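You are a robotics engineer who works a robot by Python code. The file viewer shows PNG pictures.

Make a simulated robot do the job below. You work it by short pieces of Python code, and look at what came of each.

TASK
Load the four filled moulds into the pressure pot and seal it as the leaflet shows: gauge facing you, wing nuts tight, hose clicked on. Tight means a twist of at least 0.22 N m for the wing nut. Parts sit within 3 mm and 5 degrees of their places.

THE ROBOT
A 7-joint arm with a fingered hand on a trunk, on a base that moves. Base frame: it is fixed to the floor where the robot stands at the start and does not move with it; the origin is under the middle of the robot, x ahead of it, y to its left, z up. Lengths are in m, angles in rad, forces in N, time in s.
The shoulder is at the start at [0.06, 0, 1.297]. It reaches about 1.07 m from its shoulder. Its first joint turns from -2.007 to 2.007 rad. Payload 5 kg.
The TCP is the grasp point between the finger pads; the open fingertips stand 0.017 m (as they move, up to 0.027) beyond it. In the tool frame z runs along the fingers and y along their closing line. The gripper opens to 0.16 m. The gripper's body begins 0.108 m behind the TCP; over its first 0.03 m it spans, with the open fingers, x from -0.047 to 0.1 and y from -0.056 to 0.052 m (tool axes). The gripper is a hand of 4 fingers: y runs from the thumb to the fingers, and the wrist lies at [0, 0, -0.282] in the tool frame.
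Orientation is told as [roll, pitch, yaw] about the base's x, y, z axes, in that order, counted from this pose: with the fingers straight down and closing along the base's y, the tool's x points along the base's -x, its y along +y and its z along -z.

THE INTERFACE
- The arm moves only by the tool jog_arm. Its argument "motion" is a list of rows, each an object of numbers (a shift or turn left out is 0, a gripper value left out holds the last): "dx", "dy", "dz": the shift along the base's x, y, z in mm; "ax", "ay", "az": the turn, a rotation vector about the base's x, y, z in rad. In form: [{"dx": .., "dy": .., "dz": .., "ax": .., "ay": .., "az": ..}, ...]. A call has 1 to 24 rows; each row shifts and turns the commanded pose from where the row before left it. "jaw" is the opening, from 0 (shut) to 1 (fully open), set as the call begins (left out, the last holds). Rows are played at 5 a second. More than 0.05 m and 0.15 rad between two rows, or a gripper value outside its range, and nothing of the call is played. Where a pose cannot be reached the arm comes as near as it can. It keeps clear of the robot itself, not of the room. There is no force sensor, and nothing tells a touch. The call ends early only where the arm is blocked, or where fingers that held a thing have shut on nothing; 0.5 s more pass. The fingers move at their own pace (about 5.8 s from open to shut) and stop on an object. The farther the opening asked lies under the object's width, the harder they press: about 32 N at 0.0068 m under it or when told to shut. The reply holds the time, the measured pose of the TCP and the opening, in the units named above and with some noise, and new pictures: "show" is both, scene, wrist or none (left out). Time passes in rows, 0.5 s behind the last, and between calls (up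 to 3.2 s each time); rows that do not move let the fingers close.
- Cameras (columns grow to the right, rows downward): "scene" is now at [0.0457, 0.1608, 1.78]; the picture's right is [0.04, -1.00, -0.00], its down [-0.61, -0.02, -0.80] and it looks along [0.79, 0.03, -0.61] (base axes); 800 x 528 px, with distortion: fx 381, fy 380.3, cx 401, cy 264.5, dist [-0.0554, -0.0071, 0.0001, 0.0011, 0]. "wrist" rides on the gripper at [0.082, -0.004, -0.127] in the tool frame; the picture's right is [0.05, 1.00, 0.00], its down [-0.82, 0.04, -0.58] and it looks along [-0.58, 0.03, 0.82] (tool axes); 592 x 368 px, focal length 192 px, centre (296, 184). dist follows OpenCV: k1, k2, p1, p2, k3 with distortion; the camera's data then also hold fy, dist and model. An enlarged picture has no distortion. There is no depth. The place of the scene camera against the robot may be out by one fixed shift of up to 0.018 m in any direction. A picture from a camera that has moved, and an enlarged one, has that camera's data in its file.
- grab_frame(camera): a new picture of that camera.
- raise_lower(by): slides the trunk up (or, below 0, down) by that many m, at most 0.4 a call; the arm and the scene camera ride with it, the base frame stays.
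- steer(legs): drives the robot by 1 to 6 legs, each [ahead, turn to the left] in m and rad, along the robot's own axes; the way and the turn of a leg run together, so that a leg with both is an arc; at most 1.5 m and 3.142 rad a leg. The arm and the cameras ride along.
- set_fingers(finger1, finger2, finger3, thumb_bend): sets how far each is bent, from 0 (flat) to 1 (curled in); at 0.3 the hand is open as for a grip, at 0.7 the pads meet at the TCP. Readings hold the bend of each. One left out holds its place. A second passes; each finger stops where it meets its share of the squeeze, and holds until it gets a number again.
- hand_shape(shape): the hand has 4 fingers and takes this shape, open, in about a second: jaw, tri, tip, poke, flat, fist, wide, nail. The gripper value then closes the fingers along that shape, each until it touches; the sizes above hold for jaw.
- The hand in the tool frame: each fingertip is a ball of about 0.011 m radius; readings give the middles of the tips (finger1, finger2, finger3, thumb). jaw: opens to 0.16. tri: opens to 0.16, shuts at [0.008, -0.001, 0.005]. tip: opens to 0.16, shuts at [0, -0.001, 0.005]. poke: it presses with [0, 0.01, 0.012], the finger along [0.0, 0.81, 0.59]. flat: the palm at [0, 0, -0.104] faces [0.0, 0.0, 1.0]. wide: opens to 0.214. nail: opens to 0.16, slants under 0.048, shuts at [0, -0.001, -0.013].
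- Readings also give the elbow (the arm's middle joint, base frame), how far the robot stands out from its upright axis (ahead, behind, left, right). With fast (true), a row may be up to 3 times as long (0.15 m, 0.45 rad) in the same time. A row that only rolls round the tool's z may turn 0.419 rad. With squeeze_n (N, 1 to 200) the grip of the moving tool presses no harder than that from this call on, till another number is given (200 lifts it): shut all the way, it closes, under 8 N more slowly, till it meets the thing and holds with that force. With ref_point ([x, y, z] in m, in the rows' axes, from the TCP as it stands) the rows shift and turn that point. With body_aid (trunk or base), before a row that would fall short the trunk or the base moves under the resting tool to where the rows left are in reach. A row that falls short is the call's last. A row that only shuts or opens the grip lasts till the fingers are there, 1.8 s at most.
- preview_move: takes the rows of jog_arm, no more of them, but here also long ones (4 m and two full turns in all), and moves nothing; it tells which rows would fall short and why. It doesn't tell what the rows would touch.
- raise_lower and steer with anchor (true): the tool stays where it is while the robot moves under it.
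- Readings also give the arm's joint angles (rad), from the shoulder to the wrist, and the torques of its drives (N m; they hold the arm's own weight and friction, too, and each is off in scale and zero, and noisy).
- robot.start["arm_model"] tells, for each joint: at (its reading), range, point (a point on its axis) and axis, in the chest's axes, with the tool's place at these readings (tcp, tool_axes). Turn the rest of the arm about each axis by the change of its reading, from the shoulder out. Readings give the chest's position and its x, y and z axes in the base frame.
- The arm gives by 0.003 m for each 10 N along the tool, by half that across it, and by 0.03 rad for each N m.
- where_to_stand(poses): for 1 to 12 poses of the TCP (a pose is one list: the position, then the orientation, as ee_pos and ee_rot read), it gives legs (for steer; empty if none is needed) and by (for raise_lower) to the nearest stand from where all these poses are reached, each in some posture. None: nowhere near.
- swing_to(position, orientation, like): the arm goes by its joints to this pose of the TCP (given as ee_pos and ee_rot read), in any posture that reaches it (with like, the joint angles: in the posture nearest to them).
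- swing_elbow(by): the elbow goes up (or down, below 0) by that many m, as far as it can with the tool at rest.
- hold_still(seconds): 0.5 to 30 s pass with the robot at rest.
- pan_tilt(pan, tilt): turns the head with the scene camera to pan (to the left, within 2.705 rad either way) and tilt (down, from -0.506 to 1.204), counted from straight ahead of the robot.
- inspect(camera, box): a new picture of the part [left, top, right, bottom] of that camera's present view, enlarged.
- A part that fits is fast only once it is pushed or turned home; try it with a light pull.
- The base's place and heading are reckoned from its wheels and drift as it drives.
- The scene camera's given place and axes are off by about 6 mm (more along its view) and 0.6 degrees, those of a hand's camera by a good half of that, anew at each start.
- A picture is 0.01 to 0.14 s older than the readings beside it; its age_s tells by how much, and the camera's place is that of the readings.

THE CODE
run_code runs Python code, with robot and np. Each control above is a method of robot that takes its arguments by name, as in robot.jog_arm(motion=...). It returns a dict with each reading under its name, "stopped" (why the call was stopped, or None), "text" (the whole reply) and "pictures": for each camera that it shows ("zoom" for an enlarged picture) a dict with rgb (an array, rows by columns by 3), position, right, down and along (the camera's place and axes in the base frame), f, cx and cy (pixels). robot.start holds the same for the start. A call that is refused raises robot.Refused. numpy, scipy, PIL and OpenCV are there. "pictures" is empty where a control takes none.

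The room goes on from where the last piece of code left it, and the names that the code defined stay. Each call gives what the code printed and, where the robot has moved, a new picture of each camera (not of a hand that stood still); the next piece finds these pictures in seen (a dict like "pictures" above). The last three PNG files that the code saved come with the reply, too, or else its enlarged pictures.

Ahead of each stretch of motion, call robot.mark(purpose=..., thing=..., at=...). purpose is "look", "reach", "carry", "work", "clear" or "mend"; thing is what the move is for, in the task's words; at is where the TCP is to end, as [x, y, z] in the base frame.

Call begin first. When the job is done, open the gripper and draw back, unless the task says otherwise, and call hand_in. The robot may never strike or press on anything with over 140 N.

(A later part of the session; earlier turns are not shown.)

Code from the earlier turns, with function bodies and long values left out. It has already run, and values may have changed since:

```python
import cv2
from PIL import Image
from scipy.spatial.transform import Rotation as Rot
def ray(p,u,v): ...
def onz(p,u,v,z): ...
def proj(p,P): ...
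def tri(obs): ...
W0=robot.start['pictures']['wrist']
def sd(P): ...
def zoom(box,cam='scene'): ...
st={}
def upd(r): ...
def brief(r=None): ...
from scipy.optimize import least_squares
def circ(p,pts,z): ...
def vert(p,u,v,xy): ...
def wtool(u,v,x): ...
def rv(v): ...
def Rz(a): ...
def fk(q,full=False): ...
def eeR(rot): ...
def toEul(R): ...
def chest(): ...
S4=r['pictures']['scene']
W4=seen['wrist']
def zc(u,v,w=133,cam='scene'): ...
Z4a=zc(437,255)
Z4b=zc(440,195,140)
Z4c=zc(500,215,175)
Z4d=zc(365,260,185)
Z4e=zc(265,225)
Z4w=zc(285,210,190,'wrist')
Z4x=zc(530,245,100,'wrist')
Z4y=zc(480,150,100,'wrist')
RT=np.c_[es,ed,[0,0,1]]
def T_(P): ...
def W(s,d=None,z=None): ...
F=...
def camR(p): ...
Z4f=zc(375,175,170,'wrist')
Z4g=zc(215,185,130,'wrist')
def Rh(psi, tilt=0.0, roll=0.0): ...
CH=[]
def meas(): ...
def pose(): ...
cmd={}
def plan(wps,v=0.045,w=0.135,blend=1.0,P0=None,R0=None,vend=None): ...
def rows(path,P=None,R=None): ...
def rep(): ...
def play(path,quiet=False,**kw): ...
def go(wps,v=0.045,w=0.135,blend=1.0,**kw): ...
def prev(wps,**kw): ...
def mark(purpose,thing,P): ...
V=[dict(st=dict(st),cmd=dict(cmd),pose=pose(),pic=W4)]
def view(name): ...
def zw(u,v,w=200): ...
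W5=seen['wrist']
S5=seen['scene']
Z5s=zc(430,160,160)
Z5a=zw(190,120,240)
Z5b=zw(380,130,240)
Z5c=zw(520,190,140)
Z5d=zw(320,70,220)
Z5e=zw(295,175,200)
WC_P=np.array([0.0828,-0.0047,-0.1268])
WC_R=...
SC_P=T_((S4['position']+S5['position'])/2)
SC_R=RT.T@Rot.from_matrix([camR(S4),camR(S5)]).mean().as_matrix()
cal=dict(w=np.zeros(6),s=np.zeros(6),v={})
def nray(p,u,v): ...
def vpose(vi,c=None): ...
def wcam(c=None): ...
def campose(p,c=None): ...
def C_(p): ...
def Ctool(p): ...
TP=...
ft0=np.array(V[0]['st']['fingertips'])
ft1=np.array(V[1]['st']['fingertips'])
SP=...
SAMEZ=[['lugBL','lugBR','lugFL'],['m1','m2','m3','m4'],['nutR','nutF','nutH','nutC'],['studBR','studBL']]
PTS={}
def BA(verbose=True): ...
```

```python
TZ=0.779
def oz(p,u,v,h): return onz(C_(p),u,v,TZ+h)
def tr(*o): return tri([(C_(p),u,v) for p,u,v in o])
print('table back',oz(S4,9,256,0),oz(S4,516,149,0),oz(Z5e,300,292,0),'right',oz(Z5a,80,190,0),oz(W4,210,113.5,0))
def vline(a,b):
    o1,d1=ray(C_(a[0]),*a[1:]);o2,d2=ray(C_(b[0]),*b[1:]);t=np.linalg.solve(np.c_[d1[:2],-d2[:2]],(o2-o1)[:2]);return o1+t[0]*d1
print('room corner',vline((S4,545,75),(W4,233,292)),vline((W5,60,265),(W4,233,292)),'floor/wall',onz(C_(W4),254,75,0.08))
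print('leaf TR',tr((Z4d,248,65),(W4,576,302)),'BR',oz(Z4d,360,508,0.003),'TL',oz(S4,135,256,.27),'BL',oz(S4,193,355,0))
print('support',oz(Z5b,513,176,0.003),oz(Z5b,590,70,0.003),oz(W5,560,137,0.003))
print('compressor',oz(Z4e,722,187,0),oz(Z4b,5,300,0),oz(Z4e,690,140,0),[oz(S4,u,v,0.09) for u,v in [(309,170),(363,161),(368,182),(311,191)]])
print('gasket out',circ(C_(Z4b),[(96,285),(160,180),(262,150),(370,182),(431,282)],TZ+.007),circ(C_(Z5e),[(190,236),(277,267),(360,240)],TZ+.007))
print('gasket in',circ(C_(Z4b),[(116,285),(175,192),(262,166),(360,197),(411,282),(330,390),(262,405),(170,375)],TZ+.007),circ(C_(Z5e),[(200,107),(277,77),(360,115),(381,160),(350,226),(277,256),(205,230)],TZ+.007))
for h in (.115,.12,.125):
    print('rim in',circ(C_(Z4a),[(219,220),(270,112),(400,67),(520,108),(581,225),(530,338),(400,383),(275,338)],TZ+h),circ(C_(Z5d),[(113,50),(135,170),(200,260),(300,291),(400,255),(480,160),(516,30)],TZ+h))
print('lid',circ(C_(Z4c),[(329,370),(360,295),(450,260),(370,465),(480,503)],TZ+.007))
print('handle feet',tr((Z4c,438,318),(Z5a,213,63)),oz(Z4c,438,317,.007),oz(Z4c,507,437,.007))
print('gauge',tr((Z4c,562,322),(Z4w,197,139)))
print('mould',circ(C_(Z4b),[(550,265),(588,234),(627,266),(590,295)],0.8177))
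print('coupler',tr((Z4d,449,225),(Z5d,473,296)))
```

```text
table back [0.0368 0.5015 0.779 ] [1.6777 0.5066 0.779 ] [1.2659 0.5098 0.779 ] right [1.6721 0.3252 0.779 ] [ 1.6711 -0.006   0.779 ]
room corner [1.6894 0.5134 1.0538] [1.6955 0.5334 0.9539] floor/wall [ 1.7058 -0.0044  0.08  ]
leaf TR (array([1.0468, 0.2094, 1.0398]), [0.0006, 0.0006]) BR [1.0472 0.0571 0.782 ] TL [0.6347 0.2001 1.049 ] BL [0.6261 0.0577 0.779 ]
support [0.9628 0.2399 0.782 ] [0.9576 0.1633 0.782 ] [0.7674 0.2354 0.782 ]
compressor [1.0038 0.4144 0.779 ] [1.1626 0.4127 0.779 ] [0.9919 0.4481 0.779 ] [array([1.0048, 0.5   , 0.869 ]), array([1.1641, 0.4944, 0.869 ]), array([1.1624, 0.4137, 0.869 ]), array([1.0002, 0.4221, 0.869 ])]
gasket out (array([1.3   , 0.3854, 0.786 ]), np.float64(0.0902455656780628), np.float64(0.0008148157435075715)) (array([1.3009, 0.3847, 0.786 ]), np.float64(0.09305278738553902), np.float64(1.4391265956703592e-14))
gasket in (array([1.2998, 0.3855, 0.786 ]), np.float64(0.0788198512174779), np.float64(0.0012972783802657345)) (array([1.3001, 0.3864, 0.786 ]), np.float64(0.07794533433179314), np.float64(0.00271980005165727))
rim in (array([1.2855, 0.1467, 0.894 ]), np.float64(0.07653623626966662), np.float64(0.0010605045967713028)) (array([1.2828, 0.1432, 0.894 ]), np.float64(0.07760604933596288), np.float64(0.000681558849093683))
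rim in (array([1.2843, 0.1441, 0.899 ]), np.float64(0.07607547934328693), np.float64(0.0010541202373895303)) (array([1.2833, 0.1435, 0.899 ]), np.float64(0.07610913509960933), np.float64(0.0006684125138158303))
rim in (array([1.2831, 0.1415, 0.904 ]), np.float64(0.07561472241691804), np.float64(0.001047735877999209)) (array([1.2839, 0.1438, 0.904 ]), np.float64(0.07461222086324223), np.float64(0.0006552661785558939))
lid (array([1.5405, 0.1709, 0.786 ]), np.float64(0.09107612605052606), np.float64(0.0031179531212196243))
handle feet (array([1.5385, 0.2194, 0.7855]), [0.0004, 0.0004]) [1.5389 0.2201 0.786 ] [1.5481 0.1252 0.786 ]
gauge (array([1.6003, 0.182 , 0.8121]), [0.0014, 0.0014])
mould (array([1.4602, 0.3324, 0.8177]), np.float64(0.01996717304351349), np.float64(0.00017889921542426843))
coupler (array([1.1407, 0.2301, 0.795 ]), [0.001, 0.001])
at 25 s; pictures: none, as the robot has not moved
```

```python
POT=np.array([1.2835,0.1435]);GAS=np.array([1.300,0.3855]);LID=np.array([1.543,0.172])
def sbox(c,h,R=None):
    c=np.array(c,float);h=np.array(h,float)
    def f(P):
        q=(P-c) if R is None else (P-c)@R;q=np.abs(q)-h;return np.linalg.norm(np.maximum(q,0),axis=1)+np.minimum(q.max(1),0)
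    return f
def scyl(c,r,z0,z1,ri=None):
    def f(P):
        rr=np.linalg.norm(P[:,:2]-np.array(c[:2]),axis=1);a=rr-r if ri is None else np.abs(rr-(r+ri)/2)-(r-ri)/2
        q=np.c_[a,np.abs(P[:,2]-(z0+z1)/2)-(z1-z0)/2];return np.linalg.norm(np.maximum(q,0),axis=1)+np.minimum(q.max(1),0)
    return f
def uni(*fs): return lambda P: np.min([f(P) for f in fs],0)
la=np.arctan2(0.261,0.152)
def srack(c,z=None):
    z=TZ if z is None else z;return uni(scyl(c,.073,z,z+.013),scyl(c,.004,z,z+.1),scyl(c,.0135,z+.087,z+.103))
ENV={'table':lambda P:np.where(P[:,1]>-0.05,P[:,2]-TZ,1),'wallR':lambda P:1.688-P[:,0],'wallB':lambda P:0.52-P[:,1],
'leaflet':sbox([.836,.135,TZ+.13],[.211,.152,.003],rv([la,0,0])),'support':sbox([.836,.205,TZ+.10],[.127,.035,.10]),
'compressor':sbox([1.083,.456,TZ+.048],[.083,.045,.048]),
'pot':uni(scyl(POT,.081,TZ,.899,.076),scyl(POT,.092,.886,.896,.076)),
'studs':uni(*[g for a in (-1,1) for b in (-1,1) for g in (scyl(POT+.0737*np.array([a,b]),.004,.89,.926),scyl(POT+.0737*np.array([a,b]),.015,.89,.902))]),
'lid':uni(scyl(LID,.12,TZ,TZ+.007),sbox([1.543,.172,TZ+.025],[.012,.056,.025]),sbox([1.598,.18,TZ+.028],[.014,.02,.028]),scyl([1.487,.165],.008,TZ,.807)),
'gasket':scyl(GAS,.09,TZ,TZ+.007,.079),'rack':srack(PTS['knob'])}
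for k in ('m1','m2','m3','m4'): ENV[k]=scyl(PTS[k].copy(),.02,TZ,.818)
for k in ('nutR','nutF','nutH','nutC'): ENV[k]=scyl(PTS[k].copy(),.023,TZ,TZ+.022)
def cap(a,b,r,n=4): return [np.r_[np.array(a)+(np.array(b)-np.array(a))*t,r] for t in np.linspace(0,1,n)]
def hand(wd=0.044,shape='tip'):
    H={};yt=wd/2+.011;yp=np.interp(wd,[0,.044,.079,.16],[.049,.060,.070,.072]);yd=np.interp(wd,[0,.044,.079,.16],[.03,.049,.065,.088])
    def fing(x,s,r): return cap([x,s*.04,-.108],[x,s*yp,-.05],r+.001,5)+cap([x,s*yp,-.05],[x,s*yd,-.011],r+.002)+cap([x,s*yd,-.011],[x,s*(yt+r-.011),.017-r],r,3)
    def spl(x): return cap([x,.04,-.108],[x,.075,-.0586],.012,5)+cap([x,.075,-.0586],[x,.101,-.027],.012)+cap([x,.101,-.027],[x,.12,-.01],.011,3)
    H['f2']=fing(0,1,.011);H['th']=fing(0,-1,.0132)
    H['f1']=fing(.03,1,.011) if shape in('jaw','tri') else spl(.03);H['f3']=fing(-.03,1,.011) if shape=='jaw' else spl(-.03)
    H['palm']=[np.r_[x,y,z,.02] for x in(-.03,0,.03) for y in(-.037,0,.035) for z in(-.124,-.147)]
    H['cam']=[np.r_[x,-.004,-.133,.017] for x in(.055,.07,.085)]
    H['wrist']=cap([0,0,-.17],[0,0,-.22],.038,3)+cap([0,0,-.26],[0,0,-.285],.06,2)
    return {k:np.array(v) for k,v in H.items()}
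def clear(P,R,H,skip=(),n=3):
    o=[];A=np.vstack(list(H.values()));nm=[k for k,v in H.items() for _ in v];X=np.array(P)+A[:,:3]@R.T
    for k,f in ENV.items():
        d=f(X)-A[:,3]
        if k in skip: d=np.where([x in('f2','th','held') for x in nm],1,d)
        i=d.argmin();o.append((round(float(d[i])*1000),k,nm[i]))
    return sorted(o)[:n]
def ik(P,R,q,cz=None):
    m=np.mean(CH,0);c=np.r_[m[:2],st['chest position'][2] if cz is None else cz];Cm=Rz(m[3]);Pc=Cm.T@(W(P)-c);Rc=Cm.T@RT@R;q=np.array(q,float)
    for it in range(30):
        p,r,pts,ax=fk(q,True);e=np.r_[Pc-p,0.3*Rot.from_matrix(Rc@r.T).as_rotvec()]
        if np.linalg.norm(e)<1e-4:break
        J=np.r_[np.cross(ax,p-pts).T,0.3*ax.T];J[:,2]*=0.3;dq=J.T@np.linalg.solve(J@J.T+1e-5*np.eye(6),e);dq[2]*=0.3;q+=dq*min(1,0.3/np.abs(dq).max())
    return q,np.linalg.norm(e)
def check(wps,wd=0.044,shape='tip',skip=(),held=None,**kw):
    path=plan(wps,**kw);H=hand(wd,shape)
    if held is not None:H['held']=np.array(held)
    best={};q=np.array(st['joint angles']);Q=[]
    for i,(P,R) in enumerate(path):
        for d,k,h in clear(P,R,H,skip,30):
            if k not in best or d<best[k][0]:best[k]=(d,k,h,i)
        q,e=ik(P,R,q);Q.append(np.r_[q,e])
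    Q=np.array(Q);print(len(path),'rows; clearance',sorted(best.values())[:6]);print('   q end',Q[-1].round(2),'min',Q.min(0).round(2),'max',Q.max(0).round(2))
    if 'P0' not in kw: prev(wps,**kw)
knob=PTS['knob'].copy();RK=Rh(1.95,0.12)
def tcp_for(pt,R,off=(0,-0.0005,0.0052)): return np.array(pt)-R@np.array(off)
GK=tcp_for(knob-[0,0,0.008],RK)
wp=[([1.16,0.375,1.0],Rh(1.75,0.05)),(GK+[0.05,0,0.065],RK),(GK+[0,0,0.04],RK)]
check(wp+[(GK,RK)],skip=['rack'])
```

```text
16 rows; clearance [(25, 'support', 'cam', 15), (44, 'leaflet', 'cam', 13), (74, 'rack', 'f3', 11), (79, 'compressor', 'th', 9), (83, 'table', 'th', 15), (94, 'studs', 'th', 0)]
   q end [-0.52  1.3   0.32  0.97 -0.72  0.96 -1.35  0.  ] min [-0.52  0.57  0.32  0.97 -0.72  0.74 -1.75  0.  ] max [ 0.39  1.3   0.33  1.98 -0.49  0.97 -1.35  0.  ]
16 rows: every row is in reach
at 25 s; pictures: scene, wrist
```

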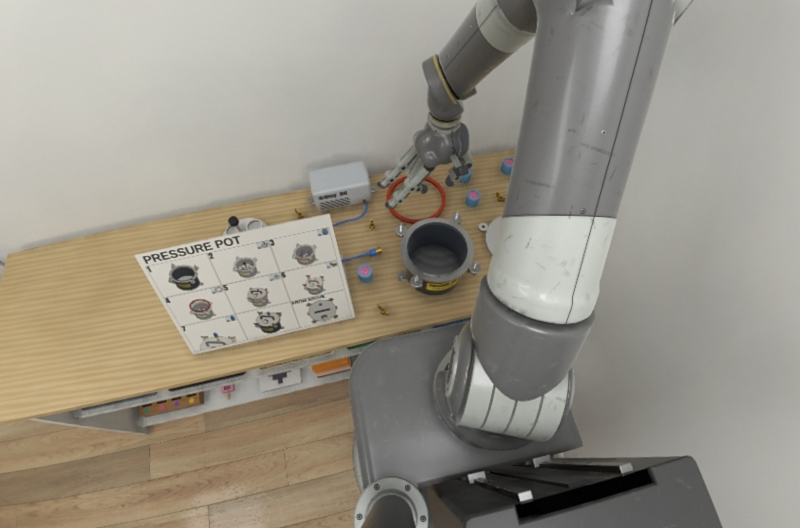

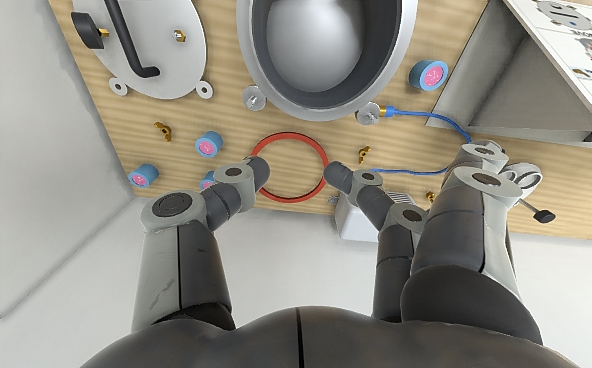

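```python
SH=T_(np.r_[np.mean(CH,0)[:2],1.297]+Rz(np.mean(CH,0)[3])@[.06,0,0])
Hm=hand(0.054)
def table_for(pt,skip,label,tilts=(-.3,-.15,0,.15,.3),psis=np.arange(-3.14,3.14,0.2618),H=Hm,roll=0):
    print(label)
    for t in tilts:
        row=[]
        for ps in psis:
            R=Rh(ps,t,roll);P=tcp_for(pt,R);c=[x for x in clear(P,R,H,skip,4) if x[1] not in('table','gasket')][0][0];rch=np.linalg.norm(P-.282*R[:,2]-SH)
            row.append('   x' if rch>0.772 else '%4d'%c)
        print('%5.2f'%t,''.join(row))
print('      '+''.join('%4d'%a for a in range(-180,180,15)))
E0=dict(ENV)
for k in ('m1','m2','m3','m4'): table_for(PTS[k]-[0,0,.009],[k],k)
for a in (45,135,225,315):
    ENV.pop('nb',None);c=knob[:2]+.0445*np.array([np.cos(np.radians(a)),np.sin(np.radians(a))])
    ENV['nb']=uni(*[scyl(knob[:2]+.0445*np.array([np.cos(np.radians(a+b)),np.sin(np.radians(a+b))]),.02,TZ,.822) for b in (90,180,270)])
    table_for(np.r_[c,.813],['rack'],'ring %d'%a)
ENV.clear();ENV.update(E0)
```

```text
-180-165-150-135-120-105 -90 -75 -60 -45 -30 -15   0  15  30  45  60  75  90 105 120 135 150 165
m1
-0.30    6  10 -16 -37 -51 -58 -56 -60 -56   x   x   x   x   x   x   x   x   x   x   x   x   x   x   x
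-0.15    x   x -19 -40 -53 -58 -56   x   x   x   x   x   x   x   x   x   x   x   x   x   x   x   x   x
 0.00    x   x   x   x   x   x   x   x   x   x   x   x   x   x   x   x   x   x   x   x   x   x   x   x
 0.15    x   x   x   x   x   x   x   x   x   x   x   x   x   x -37 -23  -2 -10  -2   x   x   x   x   x
 0.30    x   x   x   x   x   x   x   x   x   x   x   x -39 -41 -35 -21   0 -11  -2  -6 -27   x   x   x
m2
-0.30    3  -6   3   2   2   4   9 -11   1 -20 -35 -41   x   x   x   x   x   x   x   x   x   x  -9   6
-0.15    4  -1   9   7   7  -1   8 -10  -2 -23 -36 -41 -39 -43   x   x   x   x   x   x  -4   3  10   3
 0.00    5   2  12  12   1  -7  -9  -5  -4 -25 -37 -42 -39 -42 -37 -24  -4  22  33  33  29  21   6   1
 0.15    6   5   x   x   x   x   x   x -13 -26 -38 -43 -39 -41 -36 -22  -2  25  55  54  35  15   1   0
 0.30    x   x   x   x   x   x   x   x   x   x -39 -43 -39 -41 -34 -20   1  28  57  47  29  10  -3  -4
m3
-0.30    8   5   2  -2   5  15  10   8  18  23  13   6   3  -6   3  21  15  12  13  19  28  24  14   7
-0.15    8   2   4  -3   6  15  13  12  23  23  10   3   4  -1   9  21  17  13  13  18  28  27  15   8
 0.00    7  -1   5  -4   8  15  15  16  27  21   6   1   5   2  14  21  18  13  13  17  26  30  17   9
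 0.15    7  -2   6  -6  10  12  15  20  29  15   1   0   6   5  18  21  19  13  12  16  24  32  19  10
 0.30    7  -4   6  -6   9   9  15  21  29  10  -3  -4   7   8  19   6  17  14  12  14  22  33  17  11
m4
-0.30  -34 -22 -19 -22 -19 -12 -12 -14  -8   4   1  -5  -6   0   9  19   8   2  -1 -13 -27 -36 -39 -36
-0.15  -19 -16 -14 -17 -18 -10 -10 -13  -6  -2   3  -8 -19  -8   3   6  -2  -5  -4 -10 -17 -20 -23 -20
 0.00    1   3  -6 -15 -15 -12  -9 -11 -13 -16 -13  -5 -15 -13  -6 -15 -14 -11 -10 -14 -12 -15 -15  -5
 0.15    7   3   3  -5 -13  -9  -9 -11 -16 -20 -22 -19 -18 -16 -15 -17 -17 -12 -14 -13 -10  -9 -11   4
 0.30    1  -5  -5  -6 -14 -11  -9 -13 -27 -36 -40 -36 -35 -23 -19 -22 -18 -11 -14 -14 -12 -13  -5   2
ring 45
-0.30    x   x   x   6  -6 -13 -14  -9   2   2  -7 -13 -14 -15   x   x   x   x   x   x   x   x   x   x
-0.15    x   x   x   x  -4 -12 -13 -10   0   2  -9 -14 -13 -15   x   x   x   x   x   x   x   x   x   x
 0.00    x   x   x   x   x   x   x   x   x   x   x   x   x   x   x   x   x   x   x   x   x   x   x   x
 0.15  -12  -8   x   x   x   x   x   x   x   x   x   x   x   x   x   x  -2 -10 -12  -8   1   4  -2 -10
 0.30  -13  -7   x   x   x   x   x   x   x   x   x   x   x   x   x   7  -4 -11 -13  -7  -2   4  -4 -11
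ring 135
-0.30    x   x   x   x   x  -8 -13 -11  -4   6  -7 -13   x   x   x   x   x   x   x   x   x   x   x   x
-0.15    x   x   x   x   x   x   x   x   x   x   x   x   x   x   x   x   x   x   x   x   x   x   x   x
 0.00    x   x   x   x   x   x   x   x   x   x   x   x   x   x   x   x   x   x   x   x   x   x   x   x
 0.15    x   x   x   x   x   x   x   x   x   x   x   x   x   x   x   x   x   x   x   x   x   x   x   x
 0.30    x   x   x   x   x   x   x   x   x   x   x   x   x   x   x   x   x -10 -14 -13  -6   7  -4 -11
ring 225
-0.30    x   x   x -23  -5  -8 -13 -11  -5  -1  -2  -8 -13 -11  -4   x   x   x   x   x   x   x   x   x
-0.15    x   x   x -22  -2  -8 -12 -10  -1   4   1  -8 -12 -10  -1   x   x   x   x   x   x   x   x   x
 0.00  -35 -39 -34 -21  -1  -9 -12  -9   1   4   0  -9 -12  -9   1  11  -2 -12 -13 -11  -2  -4 -25 -39
 0.15  -35 -38 -32   x   x   x   x   x   x   x   x   x   x   x   x  12 -10 -23 -25 -21  -9  -8 -27 -39
 0.30  -35 -37 -31   x   x   x   x   x   x   x   x   x   x   x   x  -1 -10 -33 -43 -37 -24 -11 -28 -39
ring 315
-0.30    x -39 -35 -23  -6 -13 -14  -9  -5  -1   4  -8 -13 -11  -4   4   x   x   x   x   x   x   x   x
-0.15  -35 -39 -35 -22  -4 -12 -13 -10   0  12   2  -8 -12 -10  -1   4   1  -8 -12 -10   x -19 -33 -38
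 0.00  -35 -39 -34 -21  -2 -12 -13 -11  -2  11   0  -9 -12  -9   1   4   0  -9 -12  -9  -1 -21 -34 -39
 0.15  -35 -38 -32 -19   0 -11 -13 -12   x   x  -2 -10 -12  -8   1   3 -13 -23 -25 -21  -9 -22 -35 -39
 0.30  -35 -37 -31 -17   x   x   x   x   x   x   x   x   x  -7  -2  -9 -28 -39 -43 -37 -24 -23 -35 -39
at 25 s; pictures: none, as the robot has not moved
```

```python
def u2(a): return np.array([np.cos(np.radians(a)),np.sin(np.radians(a))])
print('      '+''.join('%4d'%a for a in range(-40,170,10)))
ps=np.radians(np.arange(-40,170,10))
Hm=hand(0.05)
ENV['rack']=srack(GAS)
for o in (15,30,45):
    for a,nb in ((o,()),(o+180,(180,)),(o+90,(90,270)),(o+270,(90,180,270))):
        ENV.pop('nb',None)
        if nb: ENV['nb']=uni(*[scyl(GAS+.0445*u2(a+b),.02,TZ,.822) for b in nb])
        table_for(np.r_[GAS+.0445*u2(a),.813],[],'ring %d'%a,tilts=(-.25,0,.2),psis=ps,H=Hm)
ENV.clear();ENV.update(E0)
for roll in (0,.1,.2):
    table_for(PTS['m1']-[0,0,.009],['m1'],'m1 roll %g'%roll,tilts=(.15,.25),psis=ps,H=Hm,roll=roll)
for roll in (0,-.1):
    table_for(PTS['m4']-[0,0,.009],['m4'],'m4 roll %g'%roll,tilts=(-.3,-.25,-.2),psis=ps,H=Hm,roll=roll)
```

```text
-40 -30 -20 -10   0  10  20  30  40  50  60  70  80  90 100 110 120 130 140 150 160
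ring 15
-0.25    3  -5 -10 -11  -9 -12 -12  -9  -1   8   1  -5  -8  -9  -9 -13 -11  -9  -4   4   9
 0.00    0  -7 -12 -12  -9 -12 -12  -7   0   9   9   7   0  -7 -11 -11  -7   0   7   9   9
 0.20   -5  -9 -12 -12  -9 -11 -10  -6   3   9   5  -2  -8 -12 -13 -10  -2   4   9   9   9
ring 195
-0.25   -4   4   9   9   9   9   9  -2 -17 -29 -12 -22 -27 -14 -15 -11  -4   2   8   9   9
 0.00    7   9   9   9   9   9   9  -6 -20 -28  -9 -23 -24 -10 -14 -14 -10  -3   4   9   9
 0.20    9   9   9   9   9   9   8  -8 -22 -27 -11 -24 -21  -4 -12 -15 -15 -11  -5   2   8
ring 105
-0.25  -28 -36 -41 -43 -40 -44 -44 -40 -33 -24 -31 -36   x   x -39 -36 -30 -23 -14 -12 -11
 0.00  -31 -39 -43 -43 -40 -43 -43 -39 -31 -20 -13 -13 -12  -9 -12 -12   1  -5 -10 -12 -10
 0.20  -33 -40 -44 -44 -40 -43 -42 -37 -29 -17 -14 -13 -13  -9 -12 -11  -2  -6 -11 -12  -9
ring 285
-0.25   -9 -12 -11  -6  -3  -9 -13 -11  -9  -9 -12 -11  -6  -3   5   3  -5  -9 -14 -14 -13
 0.00  -10 -12 -10  -5  -7 -11 -11  -7  -5 -10 -12 -10  -5   1   9   7  -2  -7 -13 -13 -13
 0.20  -11 -12  -9  -8 -12 -13 -10  -2  -6 -11 -12  -9  -4   3   8   3   1  -6 -12 -14 -13
ring 30
-0.25   -7 -16 -21 -22 -19 -23 -23 -20 -12  -3 -10 -15 -19 -20 -18 -15 -13  -9 -10  -7   0
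 0.00  -10 -18 -22 -23 -19 -23 -22 -18 -10   1   9   9   8   3  -4 -10 -15 -10  -4   3   8
 0.20  -14 -19 -23 -23 -19 -22 -21 -16  -8   4   9   8   2  -5 -10 -11 -13  -6   1   7   9
ring 210
-0.25  -10  -7   0   6   9   9   9   2 -12 -21  -3 -18 -17 -10 -14 -12 -15  -7  -1   5   9
 0.00   -4   3   8   9   9   9   9  -2 -16 -18  -5 -19 -14   0  -7 -13 -17 -13  -7   0   8
 0.20    1   7   9   9   9   9   9  -4 -18 -16  -7 -20 -10   5  -1  -8 -15 -14 -14  -9  -1
ring 120
-0.25  -24 -32 -37 -38 -36 -39 -39 -36 -28 -19 -26 -32 -35 -36 -35 -31 -26 -19 -10  -6 -11
 0.00  -27 -34 -39 -39 -36 -39 -39 -34 -27 -15 -19 -23 -15 -20 -23 -14   3   5  -3  -8 -12
 0.20  -28 -36 -39 -39 -36 -38 -37 -33 -24 -14 -20 -24 -14 -20 -23  -9   8   2  -5  -9 -12
ring 300
-0.25    0  -6 -11 -12  -9  -6  -5 -13  -9 -10  -7 -11 -12  -9  -6   1   7  -1  -8 -12 -14
 0.00   -3  -8 -12 -12  -8  -4 -10 -15 -10  -4  -8 -12 -12  -8  -3   5   9   2  -5 -10 -13
 0.20   -5  -9 -12 -11  -7 -10 -11 -13  -6  -5  -9 -12 -11  -7  -1   7   9   5  -3  -9 -14
ring 45
-0.25  -17 -25 -30 -31 -28 -32 -32 -29 -21 -12 -19 -25 -28 -29 -28 -24 -19 -12 -13 -11  -9
 0.00  -20 -27 -31 -32 -28 -32 -31 -27 -20  -8   6   9   9   9   7   0  -7 -11 -11  -7   0
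 0.20  -21 -29 -32 -32 -28 -31 -30 -26 -17  -6   9   9   9   5  -2  -8 -12 -13 -10  -2   4
ring 225
-0.25  -13 -11  -9  -4   4   9   9   9  -5 -12   4 -10  -8   0  -7 -12 -14 -15 -11  -4   2
 0.00  -11  -7   0   7   9   9   9   5  -9  -9   2 -11  -5   9   4  -3 -10 -14 -14 -10  -3
 0.20  -10  -2   4   9   9   9   9   3 -11  -7   0 -13  -1   9   9   2  -4 -12 -15 -15 -11
ring 135
-0.25  -17 -25 -30 -31 -28 -32 -32 -29 -21 -17 -25 -30 -28 -29 -28 -24 -19 -12  -3   4  -4
 0.00  -20 -27 -31 -32 -28 -32 -31 -27 -20 -20 -28 -30 -22 -29 -26 -11  -2   7   9   1  -5
 0.20  -21 -29 -32 -32 -28 -31 -30 -26 -17 -22 -29 -28 -23 -29 -22  -9  -4   3   6  -2  -6
ring 315
-0.25    2   4  -4  -9 -12 -11  -6  -3  -9 -13 -11  -9  -9 -12 -11  -6  -3   5   3  -5  -9
 0.00    7   1  -5 -10 -12 -10  -5  -7 -11 -11  -7  -5 -10 -12 -10  -5   1   9   7  -2  -7
 0.20    6  -2  -6 -11 -12  -9  -8 -12 -13 -10  -2  -6 -11 -12  -9  -4   3   9   5  -1  -6
m1 roll 0
 0.15    x   x   x   x   x   x   x -37 -28 -17  -3  -7  -8   0   x   x   x   x   x   x   x
 0.25    x   x   x   x   x -42 -40 -36 -27 -15  -1  -8  -8   0  -2  -8   x   x   x   x   x
m1 roll 0.1
 0.15    x   x   x   x   x   x   x   x   x -19  -5  -6  -9   5  -9  -6   1  -5 -15   x   x
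 0.25    x   x   x   x   x   x   x -38 -30 -18  -4  -6  -9   5  -9  -5   0  -8 -24   x   x
m1 roll 0.2
 0.15    x   x   x   x   x   x   x   x   x   x  -6  -5  -9   6  -8  -7  -2 -17 -17 -19 -31
 0.25    x   x   x   x   x   x   x   x -31 -20  -6  -3  -9   4  -8  -8  -3 -19 -19 -29 -42
m4 roll 0
-0.30    7   1  -4  -6  -6  -3   3   9  15  16   8   3   3  -1  -7 -18 -27 -34 -38 -39 -39
-0.25    7   0  -8 -14 -14  -8  -1   7  14  16   7   2   0  -4  -9 -19 -27 -34 -36 -34 -33
-0.20    5   3  -5 -14 -18 -10  -2   6  13  10   4   0  -3  -4 -10 -17 -24 -28 -30 -28 -23
m4 roll -0.1
-0.30   -5  -9 -10  -6   0   7   7   6   8  11  11   6   5   6   1  -6 -15 -18 -27 -34 -39
-0.25   -4 -12 -17 -13  -5   3  11  11  12  15  11   5   5   6   2  -6 -15 -17 -26 -33 -37
-0.20   -3  -9 -16 -15  -7   2   9  16  16  16  10   5   5   4  -2  -9 -13 -12 -21 -28 -32
at 25 s; pictures: none, as the robot has not moved
```

```python
RK=Rh(1.95,0.09);GK=tcp_for(knob-[0,0,0.008],RK)
wp=[([1.16,0.375,1.0],Rh(1.75,0.05)),(GK+[0.05,0,0.06],RK),(GK+[0,0,0.035],RK,0.025)]
mark('reach','rack',GK)
go(wp,v=0.04)
```

```text
t 29.1 stop None | cmd [0.7837 0.3674 0.914 ] fk-cmd [-0.6 -0.5  0.8] ee-cmd [-0.4  0.8  0.2] rot err [ 0.002 -0.002 -0.   ] w 0.044
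   q [-0.527, 1.251, 0.312, 0.955, -0.689, 1.051, -1.414] tau [-1.42, -31.75, 1.16, -11.14, 0.02, -0.29, 0.18] chest z 1.2971 elbow [1.029 0.09  1.384]
at 29 s; pictures: scene, wrist
```

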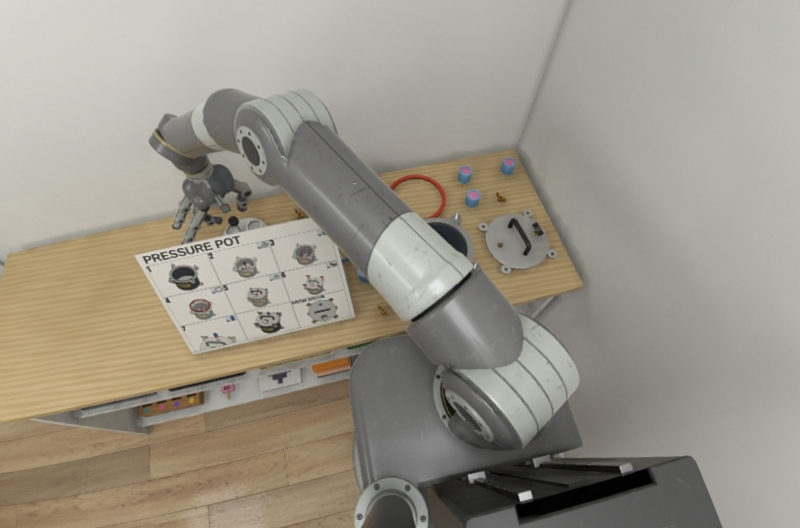

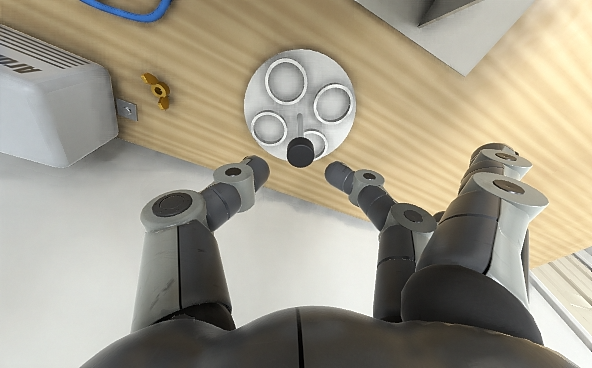

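```python
def newview(name):
    v=view(name);w=robot.grab_frame(camera='wrist')['pictures']['wrist'];w['vi']=len(V)-1;w['cam']='wrist';v['pic']=w
    R3=RT.T@camR(w)@WC_R.T;P3=T_(w['position'])-R3@WC_P;P,R=v['pose']
    print('cam-derived minus readings',((P3-P)*1000).round(1),Rot.from_matrix(R3@R.T).as_rotvec().round(4))
    v['pose']=((2*P+P3)/3,Rot.from_matrix([R,R,R3]).mean().as_matrix());return w
W6=newview('v6')
Z6a=zw(300,110,210);Z6b=zw(140,100,130);Z6s=zc(520,240)
```

```text
cam-derived minus readings [-1.7  0.8  0.8] [ 0.0009 -0.0005  0.002 ]
at 29 s; pictures: 059_zoom.png, 060_zoom.png, 061_zoom.png
```

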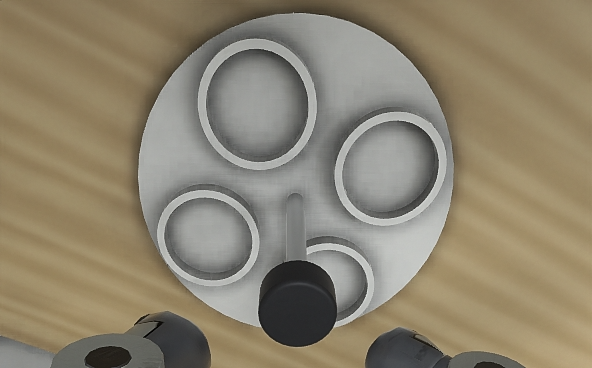

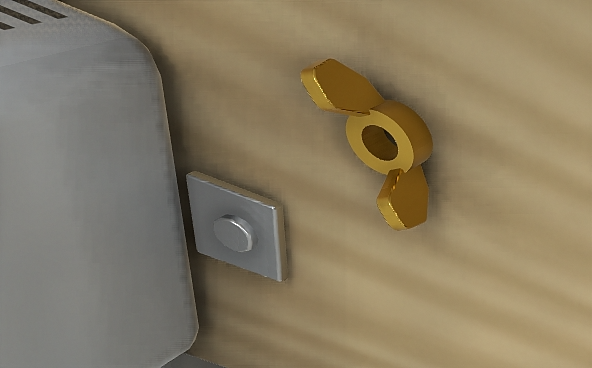

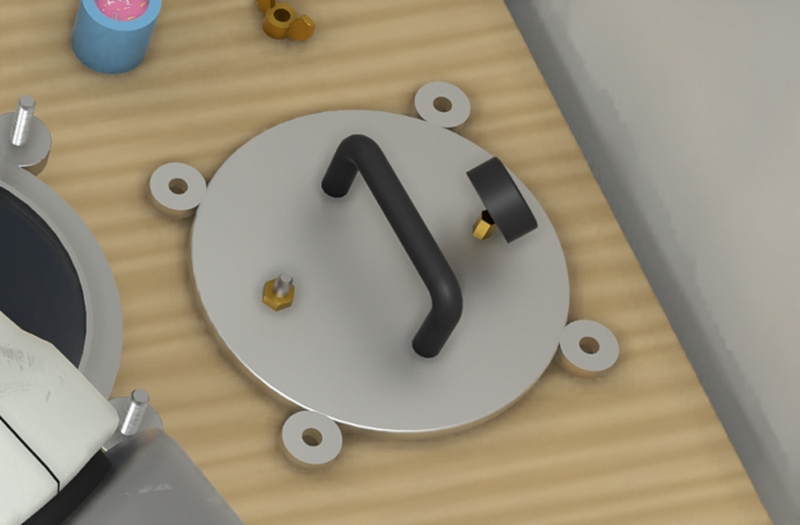

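```python
F['knob'].append((Z6a,297.5,314.5));F['nutC'].append((Z6b,380,142.5));F['ringBR'].append((Z6a,208.5,239));F['bolt2']=[(Z4e,677,124),(Z6b,231.5,234.5)]
F['ringFR']=[(Z4x,233,116.5),(Z6a,257,106.5)];F['ringFL']=[(Z5c,338,147),(Z6a,390.5,170.5)]
SAMEZ+=[['bolt2','bolt3'],['ringBR','ringFR','ringFL']]
BA()
zr=PTS['ringFR'][2]
print('ring in',circ(C_(Z6a),[(206,104),(255,48),(308,106),(258,161)],zr),'out',circ(C_(Z6a),[(198,104),(255,38),(316,106),(258,170)],zr))
print('plate',circ(C_(Z6a),[(138,175),(170,75),(295,12),(420,75),(454,175),(410,280),(190,290)],TZ+.004))
print('hub',circ(C_(Z6b),[(345,130),(362,163),(385,175),(413,157),(400,126),(380,111)],PTS['nutC'][2]),circ(C_(Z6b),[(360,137),(375,125),(399,149),(386,160)],PTS['nutC'][2]))
print('wing tips',tr((Z4e,585,177),(Z6b,311,73)),tr((Z4e,627,213),(Z6b,393,222)))
```

```text
lugBL [1.4622 0.2392 0.7849] [0.3 0.8 0.1]
lugBR [1.6095 0.2534 0.7848] [0.3 0.6 0.3]
lugFL [1.4763 0.0916 0.7848] [0.1 0.2]
nip [1.4865 0.1653 0.8055] [0.1 0.1]
nutR [1.5493 0.3244 0.7871] [0.1 0.6 0.2]
m1 [1.6119 0.4293 0.8164] [0.3 0.4 1. ]
m2 [1.4664 0.4288 0.8164] [0.1 0.4]
m3 [1.4598 0.3343 0.8164] [0.6 0.6 0.7]
studBR [1.3566 0.2168 0.9249] [0.4 0.2 0.3]
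nutF [1.1192 0.0557 0.7871] [0.1 0.2]
knob [0.7796 0.3691 0.881 ] [0.4 1.4 0.3 0.3]
ringBR [0.8091 0.4    0.7916] [0.6 0.8 0.4]
studBL [1.2086 0.2168 0.9249] [0.1 0.1]
nutH [1.1473 0.321  0.7871] [0.5 0.9]
m4 [1.0964 0.1668 0.8164] [0.2 0.3]
bolt3 [1.1785 0.4574 0.7837] [0.  0.1]
nutC [0.9447 0.4116 0.7871] [0.2 0.  0.2]
plate [1.0446 0.2486 0.7805] [0.3 0.6]
bolt2 [0.9843 0.4573 0.7837] [0.2 0.2]
ringFR [0.8108 0.3384 0.7916] [0.8 0.1]
ringFL [0.749  0.3372 0.7916] [1.  0.2]
f1PIP [ 0.0409  0.0753 -0.0584] [0.2 0. ]
f1DIP [ 0.04    0.1015 -0.0264] [0.4 0.2]
f2DIP [ 0.0098  0.049  -0.0098] [0. 0.]
thDIP [ 0.0132 -0.0429 -0.0168] [0.2 0.1]
thPIP [ 0.0052 -0.0716 -0.0429] [0.9 0.3]
cost 24.80716418461361 w [-0.0017 -0.0011  0.0026 -0.0005  0.0031 -0.0017] +- [0.0009 0.0005 0.0014 0.0024 0.0019 0.0017] 
s [ 0.0113 -0.0073 -0.0113 -0.0006 -0.0009  0.0003] +- [0.0025 0.0022 0.0021 0.0026 0.0024 0.0014] [0.0109 0.0132]
{0: array([ 0.1, -0.4, -0. , -0.5,  0.1,  0.6]), 1: array([-0.3,  0.4,  0. ,  0.6, -0.1, -0.4]), 2: array([ 0.2, -0. ,  0. , -0.2,  0.1,  0. ])}
ring in (array([0.8106, 0.3389, 0.7916]), np.float64(0.020470088230001342), np.float64(4.4210872655176675e-05)) out (array([0.8104, 0.3392, 0.7916]), np.float64(0.023804674343584516), np.float64(0.00017296210225093908))
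plate (array([0.779 , 0.3695, 0.783 ]), np.float64(0.07167374676893203), np.float64(0.0006136472958171851))
hub (array([0.9447, 0.4116, 0.7871]), np.float64(0.00826637027816218), np.float64(0.00025449394833822366)) (array([0.9446, 0.4115, 0.7871]), np.float64(0.004469609620800555), np.float64(0.00019493865446808256))
wing tips (array([0.9393, 0.3876, 0.8328]), [0.0082, 0.0082]) (array([0.9494, 0.4364, 0.7612]), [0.0102, 0.0102])
at 29 s; pictures: none, as the robot has not moved
```

```python
TZ=0.778
knob=np.r_[0.7796,0.3691,0.881];GK=tcp_for(knob-[0,0,0.0075],RK)
mark('reach','rack',GK)
go([(GK+[0,0,.015],RK),(GK,RK)],v=0.015,blend=0.7)
def grip(jaw,sq=None,n=1):
    kw=dict(jaw=jaw)
    if sq: kw['squeeze_n']=sq
    r=upd(robot.jog_arm(motion=[{}]*n,**kw));print('t',st['clock'],'w',st['gripper_width'],st['stopped'],'tips',st['fingertips'],st['bend']);return r
r=grip(0,20)
print(r['text'])
```

```text
t 30.1 stop None | cmd [0.7793 0.3685 0.8787] fk-cmd [-1.   0.2  0.9] ee-cmd [-1.3  0.4  1.2] rot err [ 0.003 -0.001  0.   ] w 0.044
   q [-0.541, 1.33, 0.307, 0.888, -0.689, 1.031, -1.412] tau [-1.38, -32.52, 1.29, -12.26, -0.07, -0.26, 0.16] chest z 1.2971 elbow [1.02  0.091 1.354]
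t 32.3 w 0.0202 None tips [[0.0301, 0.1066, -0.0003], [0.0003, 0.0185, 0.0066], [-0.0299, 0.1016, 0.0019], [-0.0012, -0.023, 0.0032]] [0.18, 0.66, 0.22, 0.64]
clock: 32.3
ee_pos: [1.2163, 0.0377, 0.8797]
ee_rot: [0.0, -0.095, 1.329]
gripper_width: 0.0202
shape: tip
bend: [0.18, 0.66, 0.22, 0.64]
fingertips: [[0.0301, 0.1066, -0.0003], [0.0003, 0.0185, 0.0066], [-0.0299, 0.1016, 0.0019], [-0.0012, -0.023, 0.0032]]
joint angles: [-0.538, 1.328, 0.307, 0.894, -0.688, 1.026, -1.41]
joint torques: [-1.17, -32.75, 1.17, -11.97, -0.27, -0.08, 0.04]
elbow: [1.252, -0.3282, 1.356]
joints allow a turn about the tool's z of: [5.061, -1.745]
trunk travel left (down, up): [-0.906, 0.084]
robot x, y, heading: [1.1778, -0.7621, 0.908]
stands out: [0.695, 0.302, 0.584, 0.345]
chest position: [1.1796, -0.76, 1.2971]
chest axes: [[0.6175, 0.7866, -0.0002], [-0.7866, 0.6175, -0.0003], [-0.0001, 0.0003, 1.0]]
head pan, tilt: [-0.201, 1.1]
at 32 s; pictures: scene, wrist
```

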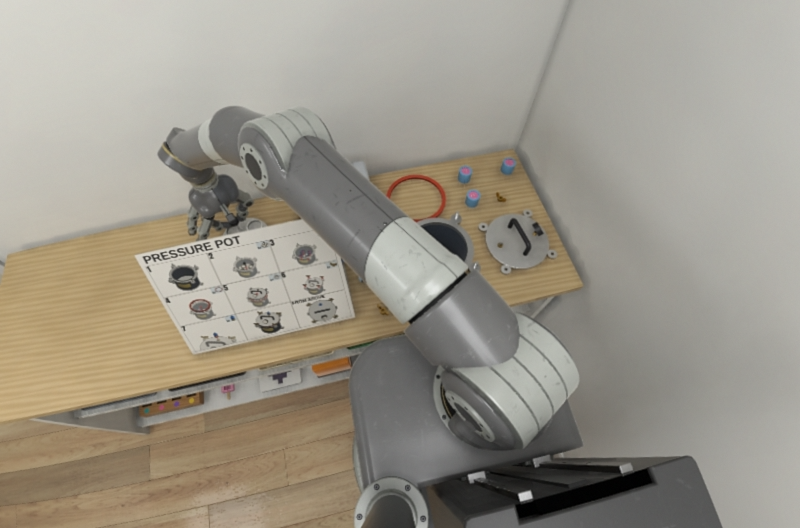

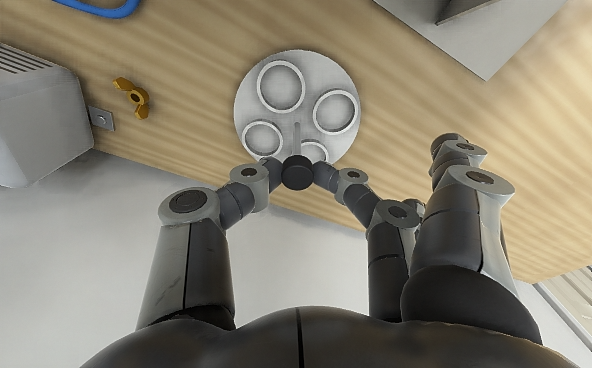

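```python
W7=newview('v7');Z7a=zw(297,125,250);Z7b=zw(297,175,110);Z7c=zw(120,105,110)
```

```text
cam-derived minus readings [0.1 0.8 0.9] [0.0002 0.0009 0.0018]
at 32 s; pictures: 066_zoom.png, 067_zoom.png, 068_zoom.png
```

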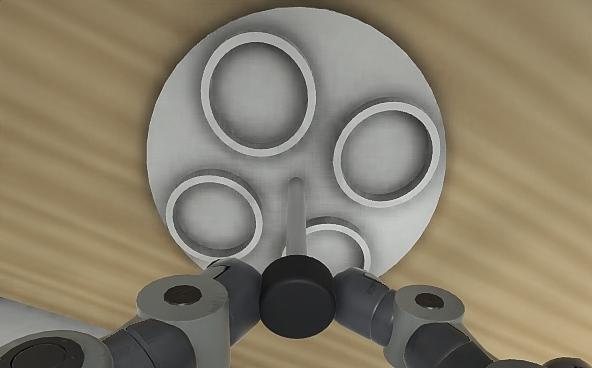

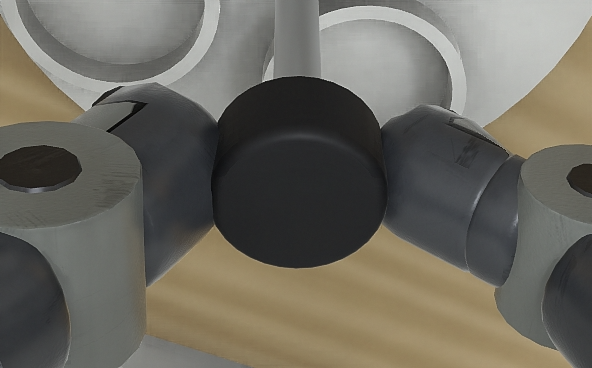

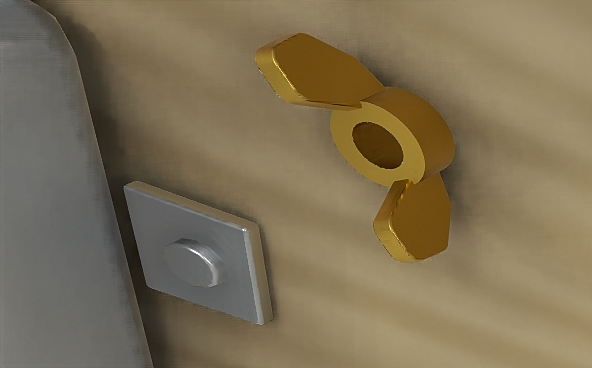

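```python
F['nutC'].append((Z7c,377.5,145.5));F['bolt2'].append((Z7c,188,266))
print('knob in tool',tri([(Ctool(Z7b),299,203)]) if False else '', circ(C_(Z7b),[(212,203),(240,252),(298,268),(360,250),(387,200)],0.881), circ(C_(Z7a),[(147,160),(180,65),(297,7),(415,68),(447,165),(420,240)],TZ+.004))
P,R=pose();off=GK-knob
GS=np.r_[GAS,0.881]+off
held=[np.r_[RK.T@(np.r_[.066*u2(a),-.097]-off),.006] for a in range(0,360,30)]
wp=[(GK+[0,0,0.02],RK,0.012),(GK+[0.02,0,0.125],RK,0.03),(GS+[-0.03,0,0.125],RK),(GS+[0,0,0.07],RK,.03),(GS+[0,0,0.022],RK,0.02)]
E=ENV.pop('rack');check(wp,0.024,held=held,v=0.04)
mark('carry','rack',GS)
go(wp,v=0.04)
```

```text
knob in tool  (array([0.7788, 0.3695, 0.881 ]), np.float64(0.012517461562853547), np.float64(0.00015217855505267157)) (array([0.7781, 0.371 , 0.782 ]), np.float64(0.0725039252534328), np.float64(0.0007149271085480496))
24 rows; clearance [(3, 'table', 'held', 0), (18, 'gasket', 'held', 23), (28, 'compressor', 'held', 9), (32, 'support', 'cam', 0), (49, 'leaflet', 'cam', 2), (62, 'wallB', 'held', 23)]
   q end [ 0.33  1.02  0.31  1.52 -0.57  0.68 -2.01  0.  ] min [-0.54  0.81  0.31  0.89 -0.69  0.68 -2.06  0.  ] max [ 0.33  1.33  0.33  1.6  -0.52  1.11 -1.42  0.  ]
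24 rows: every row is in reach
t 37.4 stop None | cmd [1.2997 0.3849 0.9007] fk-cmd [1.9 0.1 2.6] ee-cmd [-0.   1.2  3.5] rot err [-0.006 -0.003  0.001] w 0.0197
   q [0.342, 1.025, 0.333, 1.51, -0.609, 0.7, -1.998] tau [-1.47, -28.18, 2.46, -9.78, -0.17, -0.18, 0.17] chest z 1.2971 elbow [1.331 0.09  1.464]
at 37 s; pictures: scene, wrist
```

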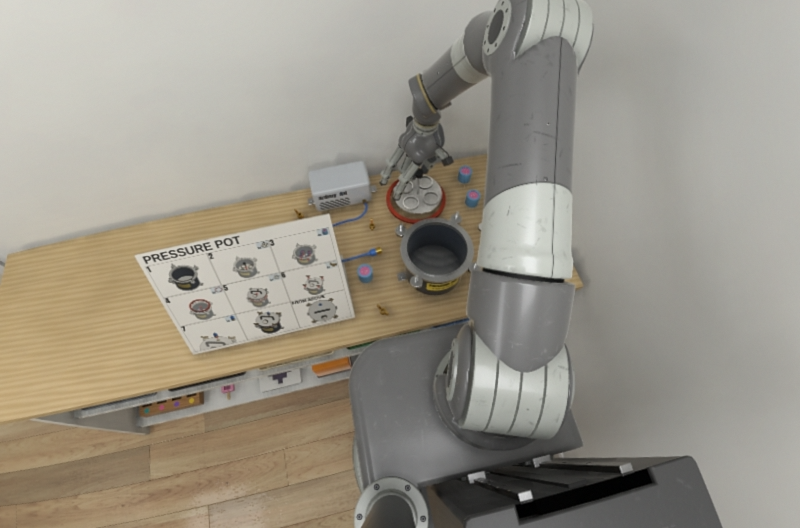

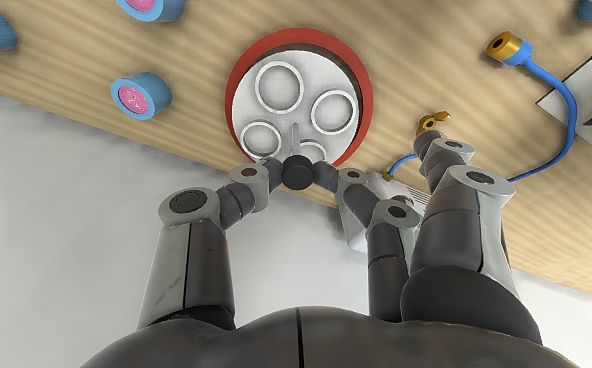

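```python
def newview(name,settled=True):
    v=view(name);w=robot.grab_frame(camera='wrist')['pictures']['wrist'];w['vi']=len(V)-1;w['cam']='wrist';v['pic']=w
    R3=RT.T@camR(w)@WC_R.T;P3=T_(w['position'])-R3@WC_P;P,R=v['pose']
    print('cam-derived minus cmd',((P3-cmd['P'])*1000).round(1),Rot.from_matrix(R3@cmd['R'].T).as_rotvec().round(4),'readings minus cmd',((P-cmd['P'])*1000).round(1),Rot.from_matrix(R@cmd['R'].T).as_rotvec().round(4))
    if settled: v['pose']=((2*P+P3)/3,Rot.from_matrix([R,R,R3]).mean().as_matrix())
    else: v['pose']=((P+2*P3+cmd['P'])/4,Rot.from_matrix([R,R3,R3]).mean().as_matrix())
    return w
W8=newview('v8',False);Z8a=zw(297,115,280);Z8s=zc(415,190);Z8b=zw(480,80,200);Z8c=zw(140,60,200)
def overlay(p,curves,name,scale=1):
    im=np.ascontiguousarray(p['rgb'].copy());q=C_(p)
    if scale!=1: im=cv2.resize(im,None,fx=scale,fy=scale,interpolation=cv2.INTER_CUBIC)
    cols=[(0,255,0),(255,0,255),(0,255,255),(255,255,0),(255,128,0)]
    for i,c in enumerate(curves):
        for u,v in proj(q,c)*scale-0.5:
            if abs(u)<5000 and abs(v)<5000: cv2.circle(im,(int(round(u*16)),int(round(v*16))),16,cols[i%5],-1,cv2.LINE_AA,4)
    Image.fromarray(im).save(name);return im
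def ring3(c,r,z=None,n=48,R=None):
    a=np.linspace(0,2*np.pi,n,endpoint=False);X=np.c_[r*np.cos(a),r*np.sin(a),0*a]
    return (X if R is None else X@R.T)+np.r_[c[0],c[1],c[2] if z is None else z]
P7,R7=vpose(3);P8,R8=vpose(4);rack_t=R7.T@(np.array([.7785,.3702,TZ+.004])-P7);rc=P8+R8@rack_t;print(rc)
overlay(Z8a,[ring3(GAS,.079,TZ+.007),ring3(GAS,.09,TZ+.007),ring3(rc,.072)],'a.png',1.5);overlay(Z8s,[ring3(GAS,.079,TZ+.007),ring3(GAS,.09,TZ+.007),ring3(rc,.072)],'b.png');
Image.fromarray(np.hstack([Z8b['rgb'],Z8c['rgb']])).save('c.png')
```

```text
cam-derived minus cmd [0.4 0.8 1.6] [-0.0056 -0.0022  0.0018] readings minus cmd [0.9 0.7 3. ] [-0.0059 -0.0034  0.0007]
[1.3001 0.3858 0.8045]
at 37 s; pictures: a.png, b.png, c.png
```

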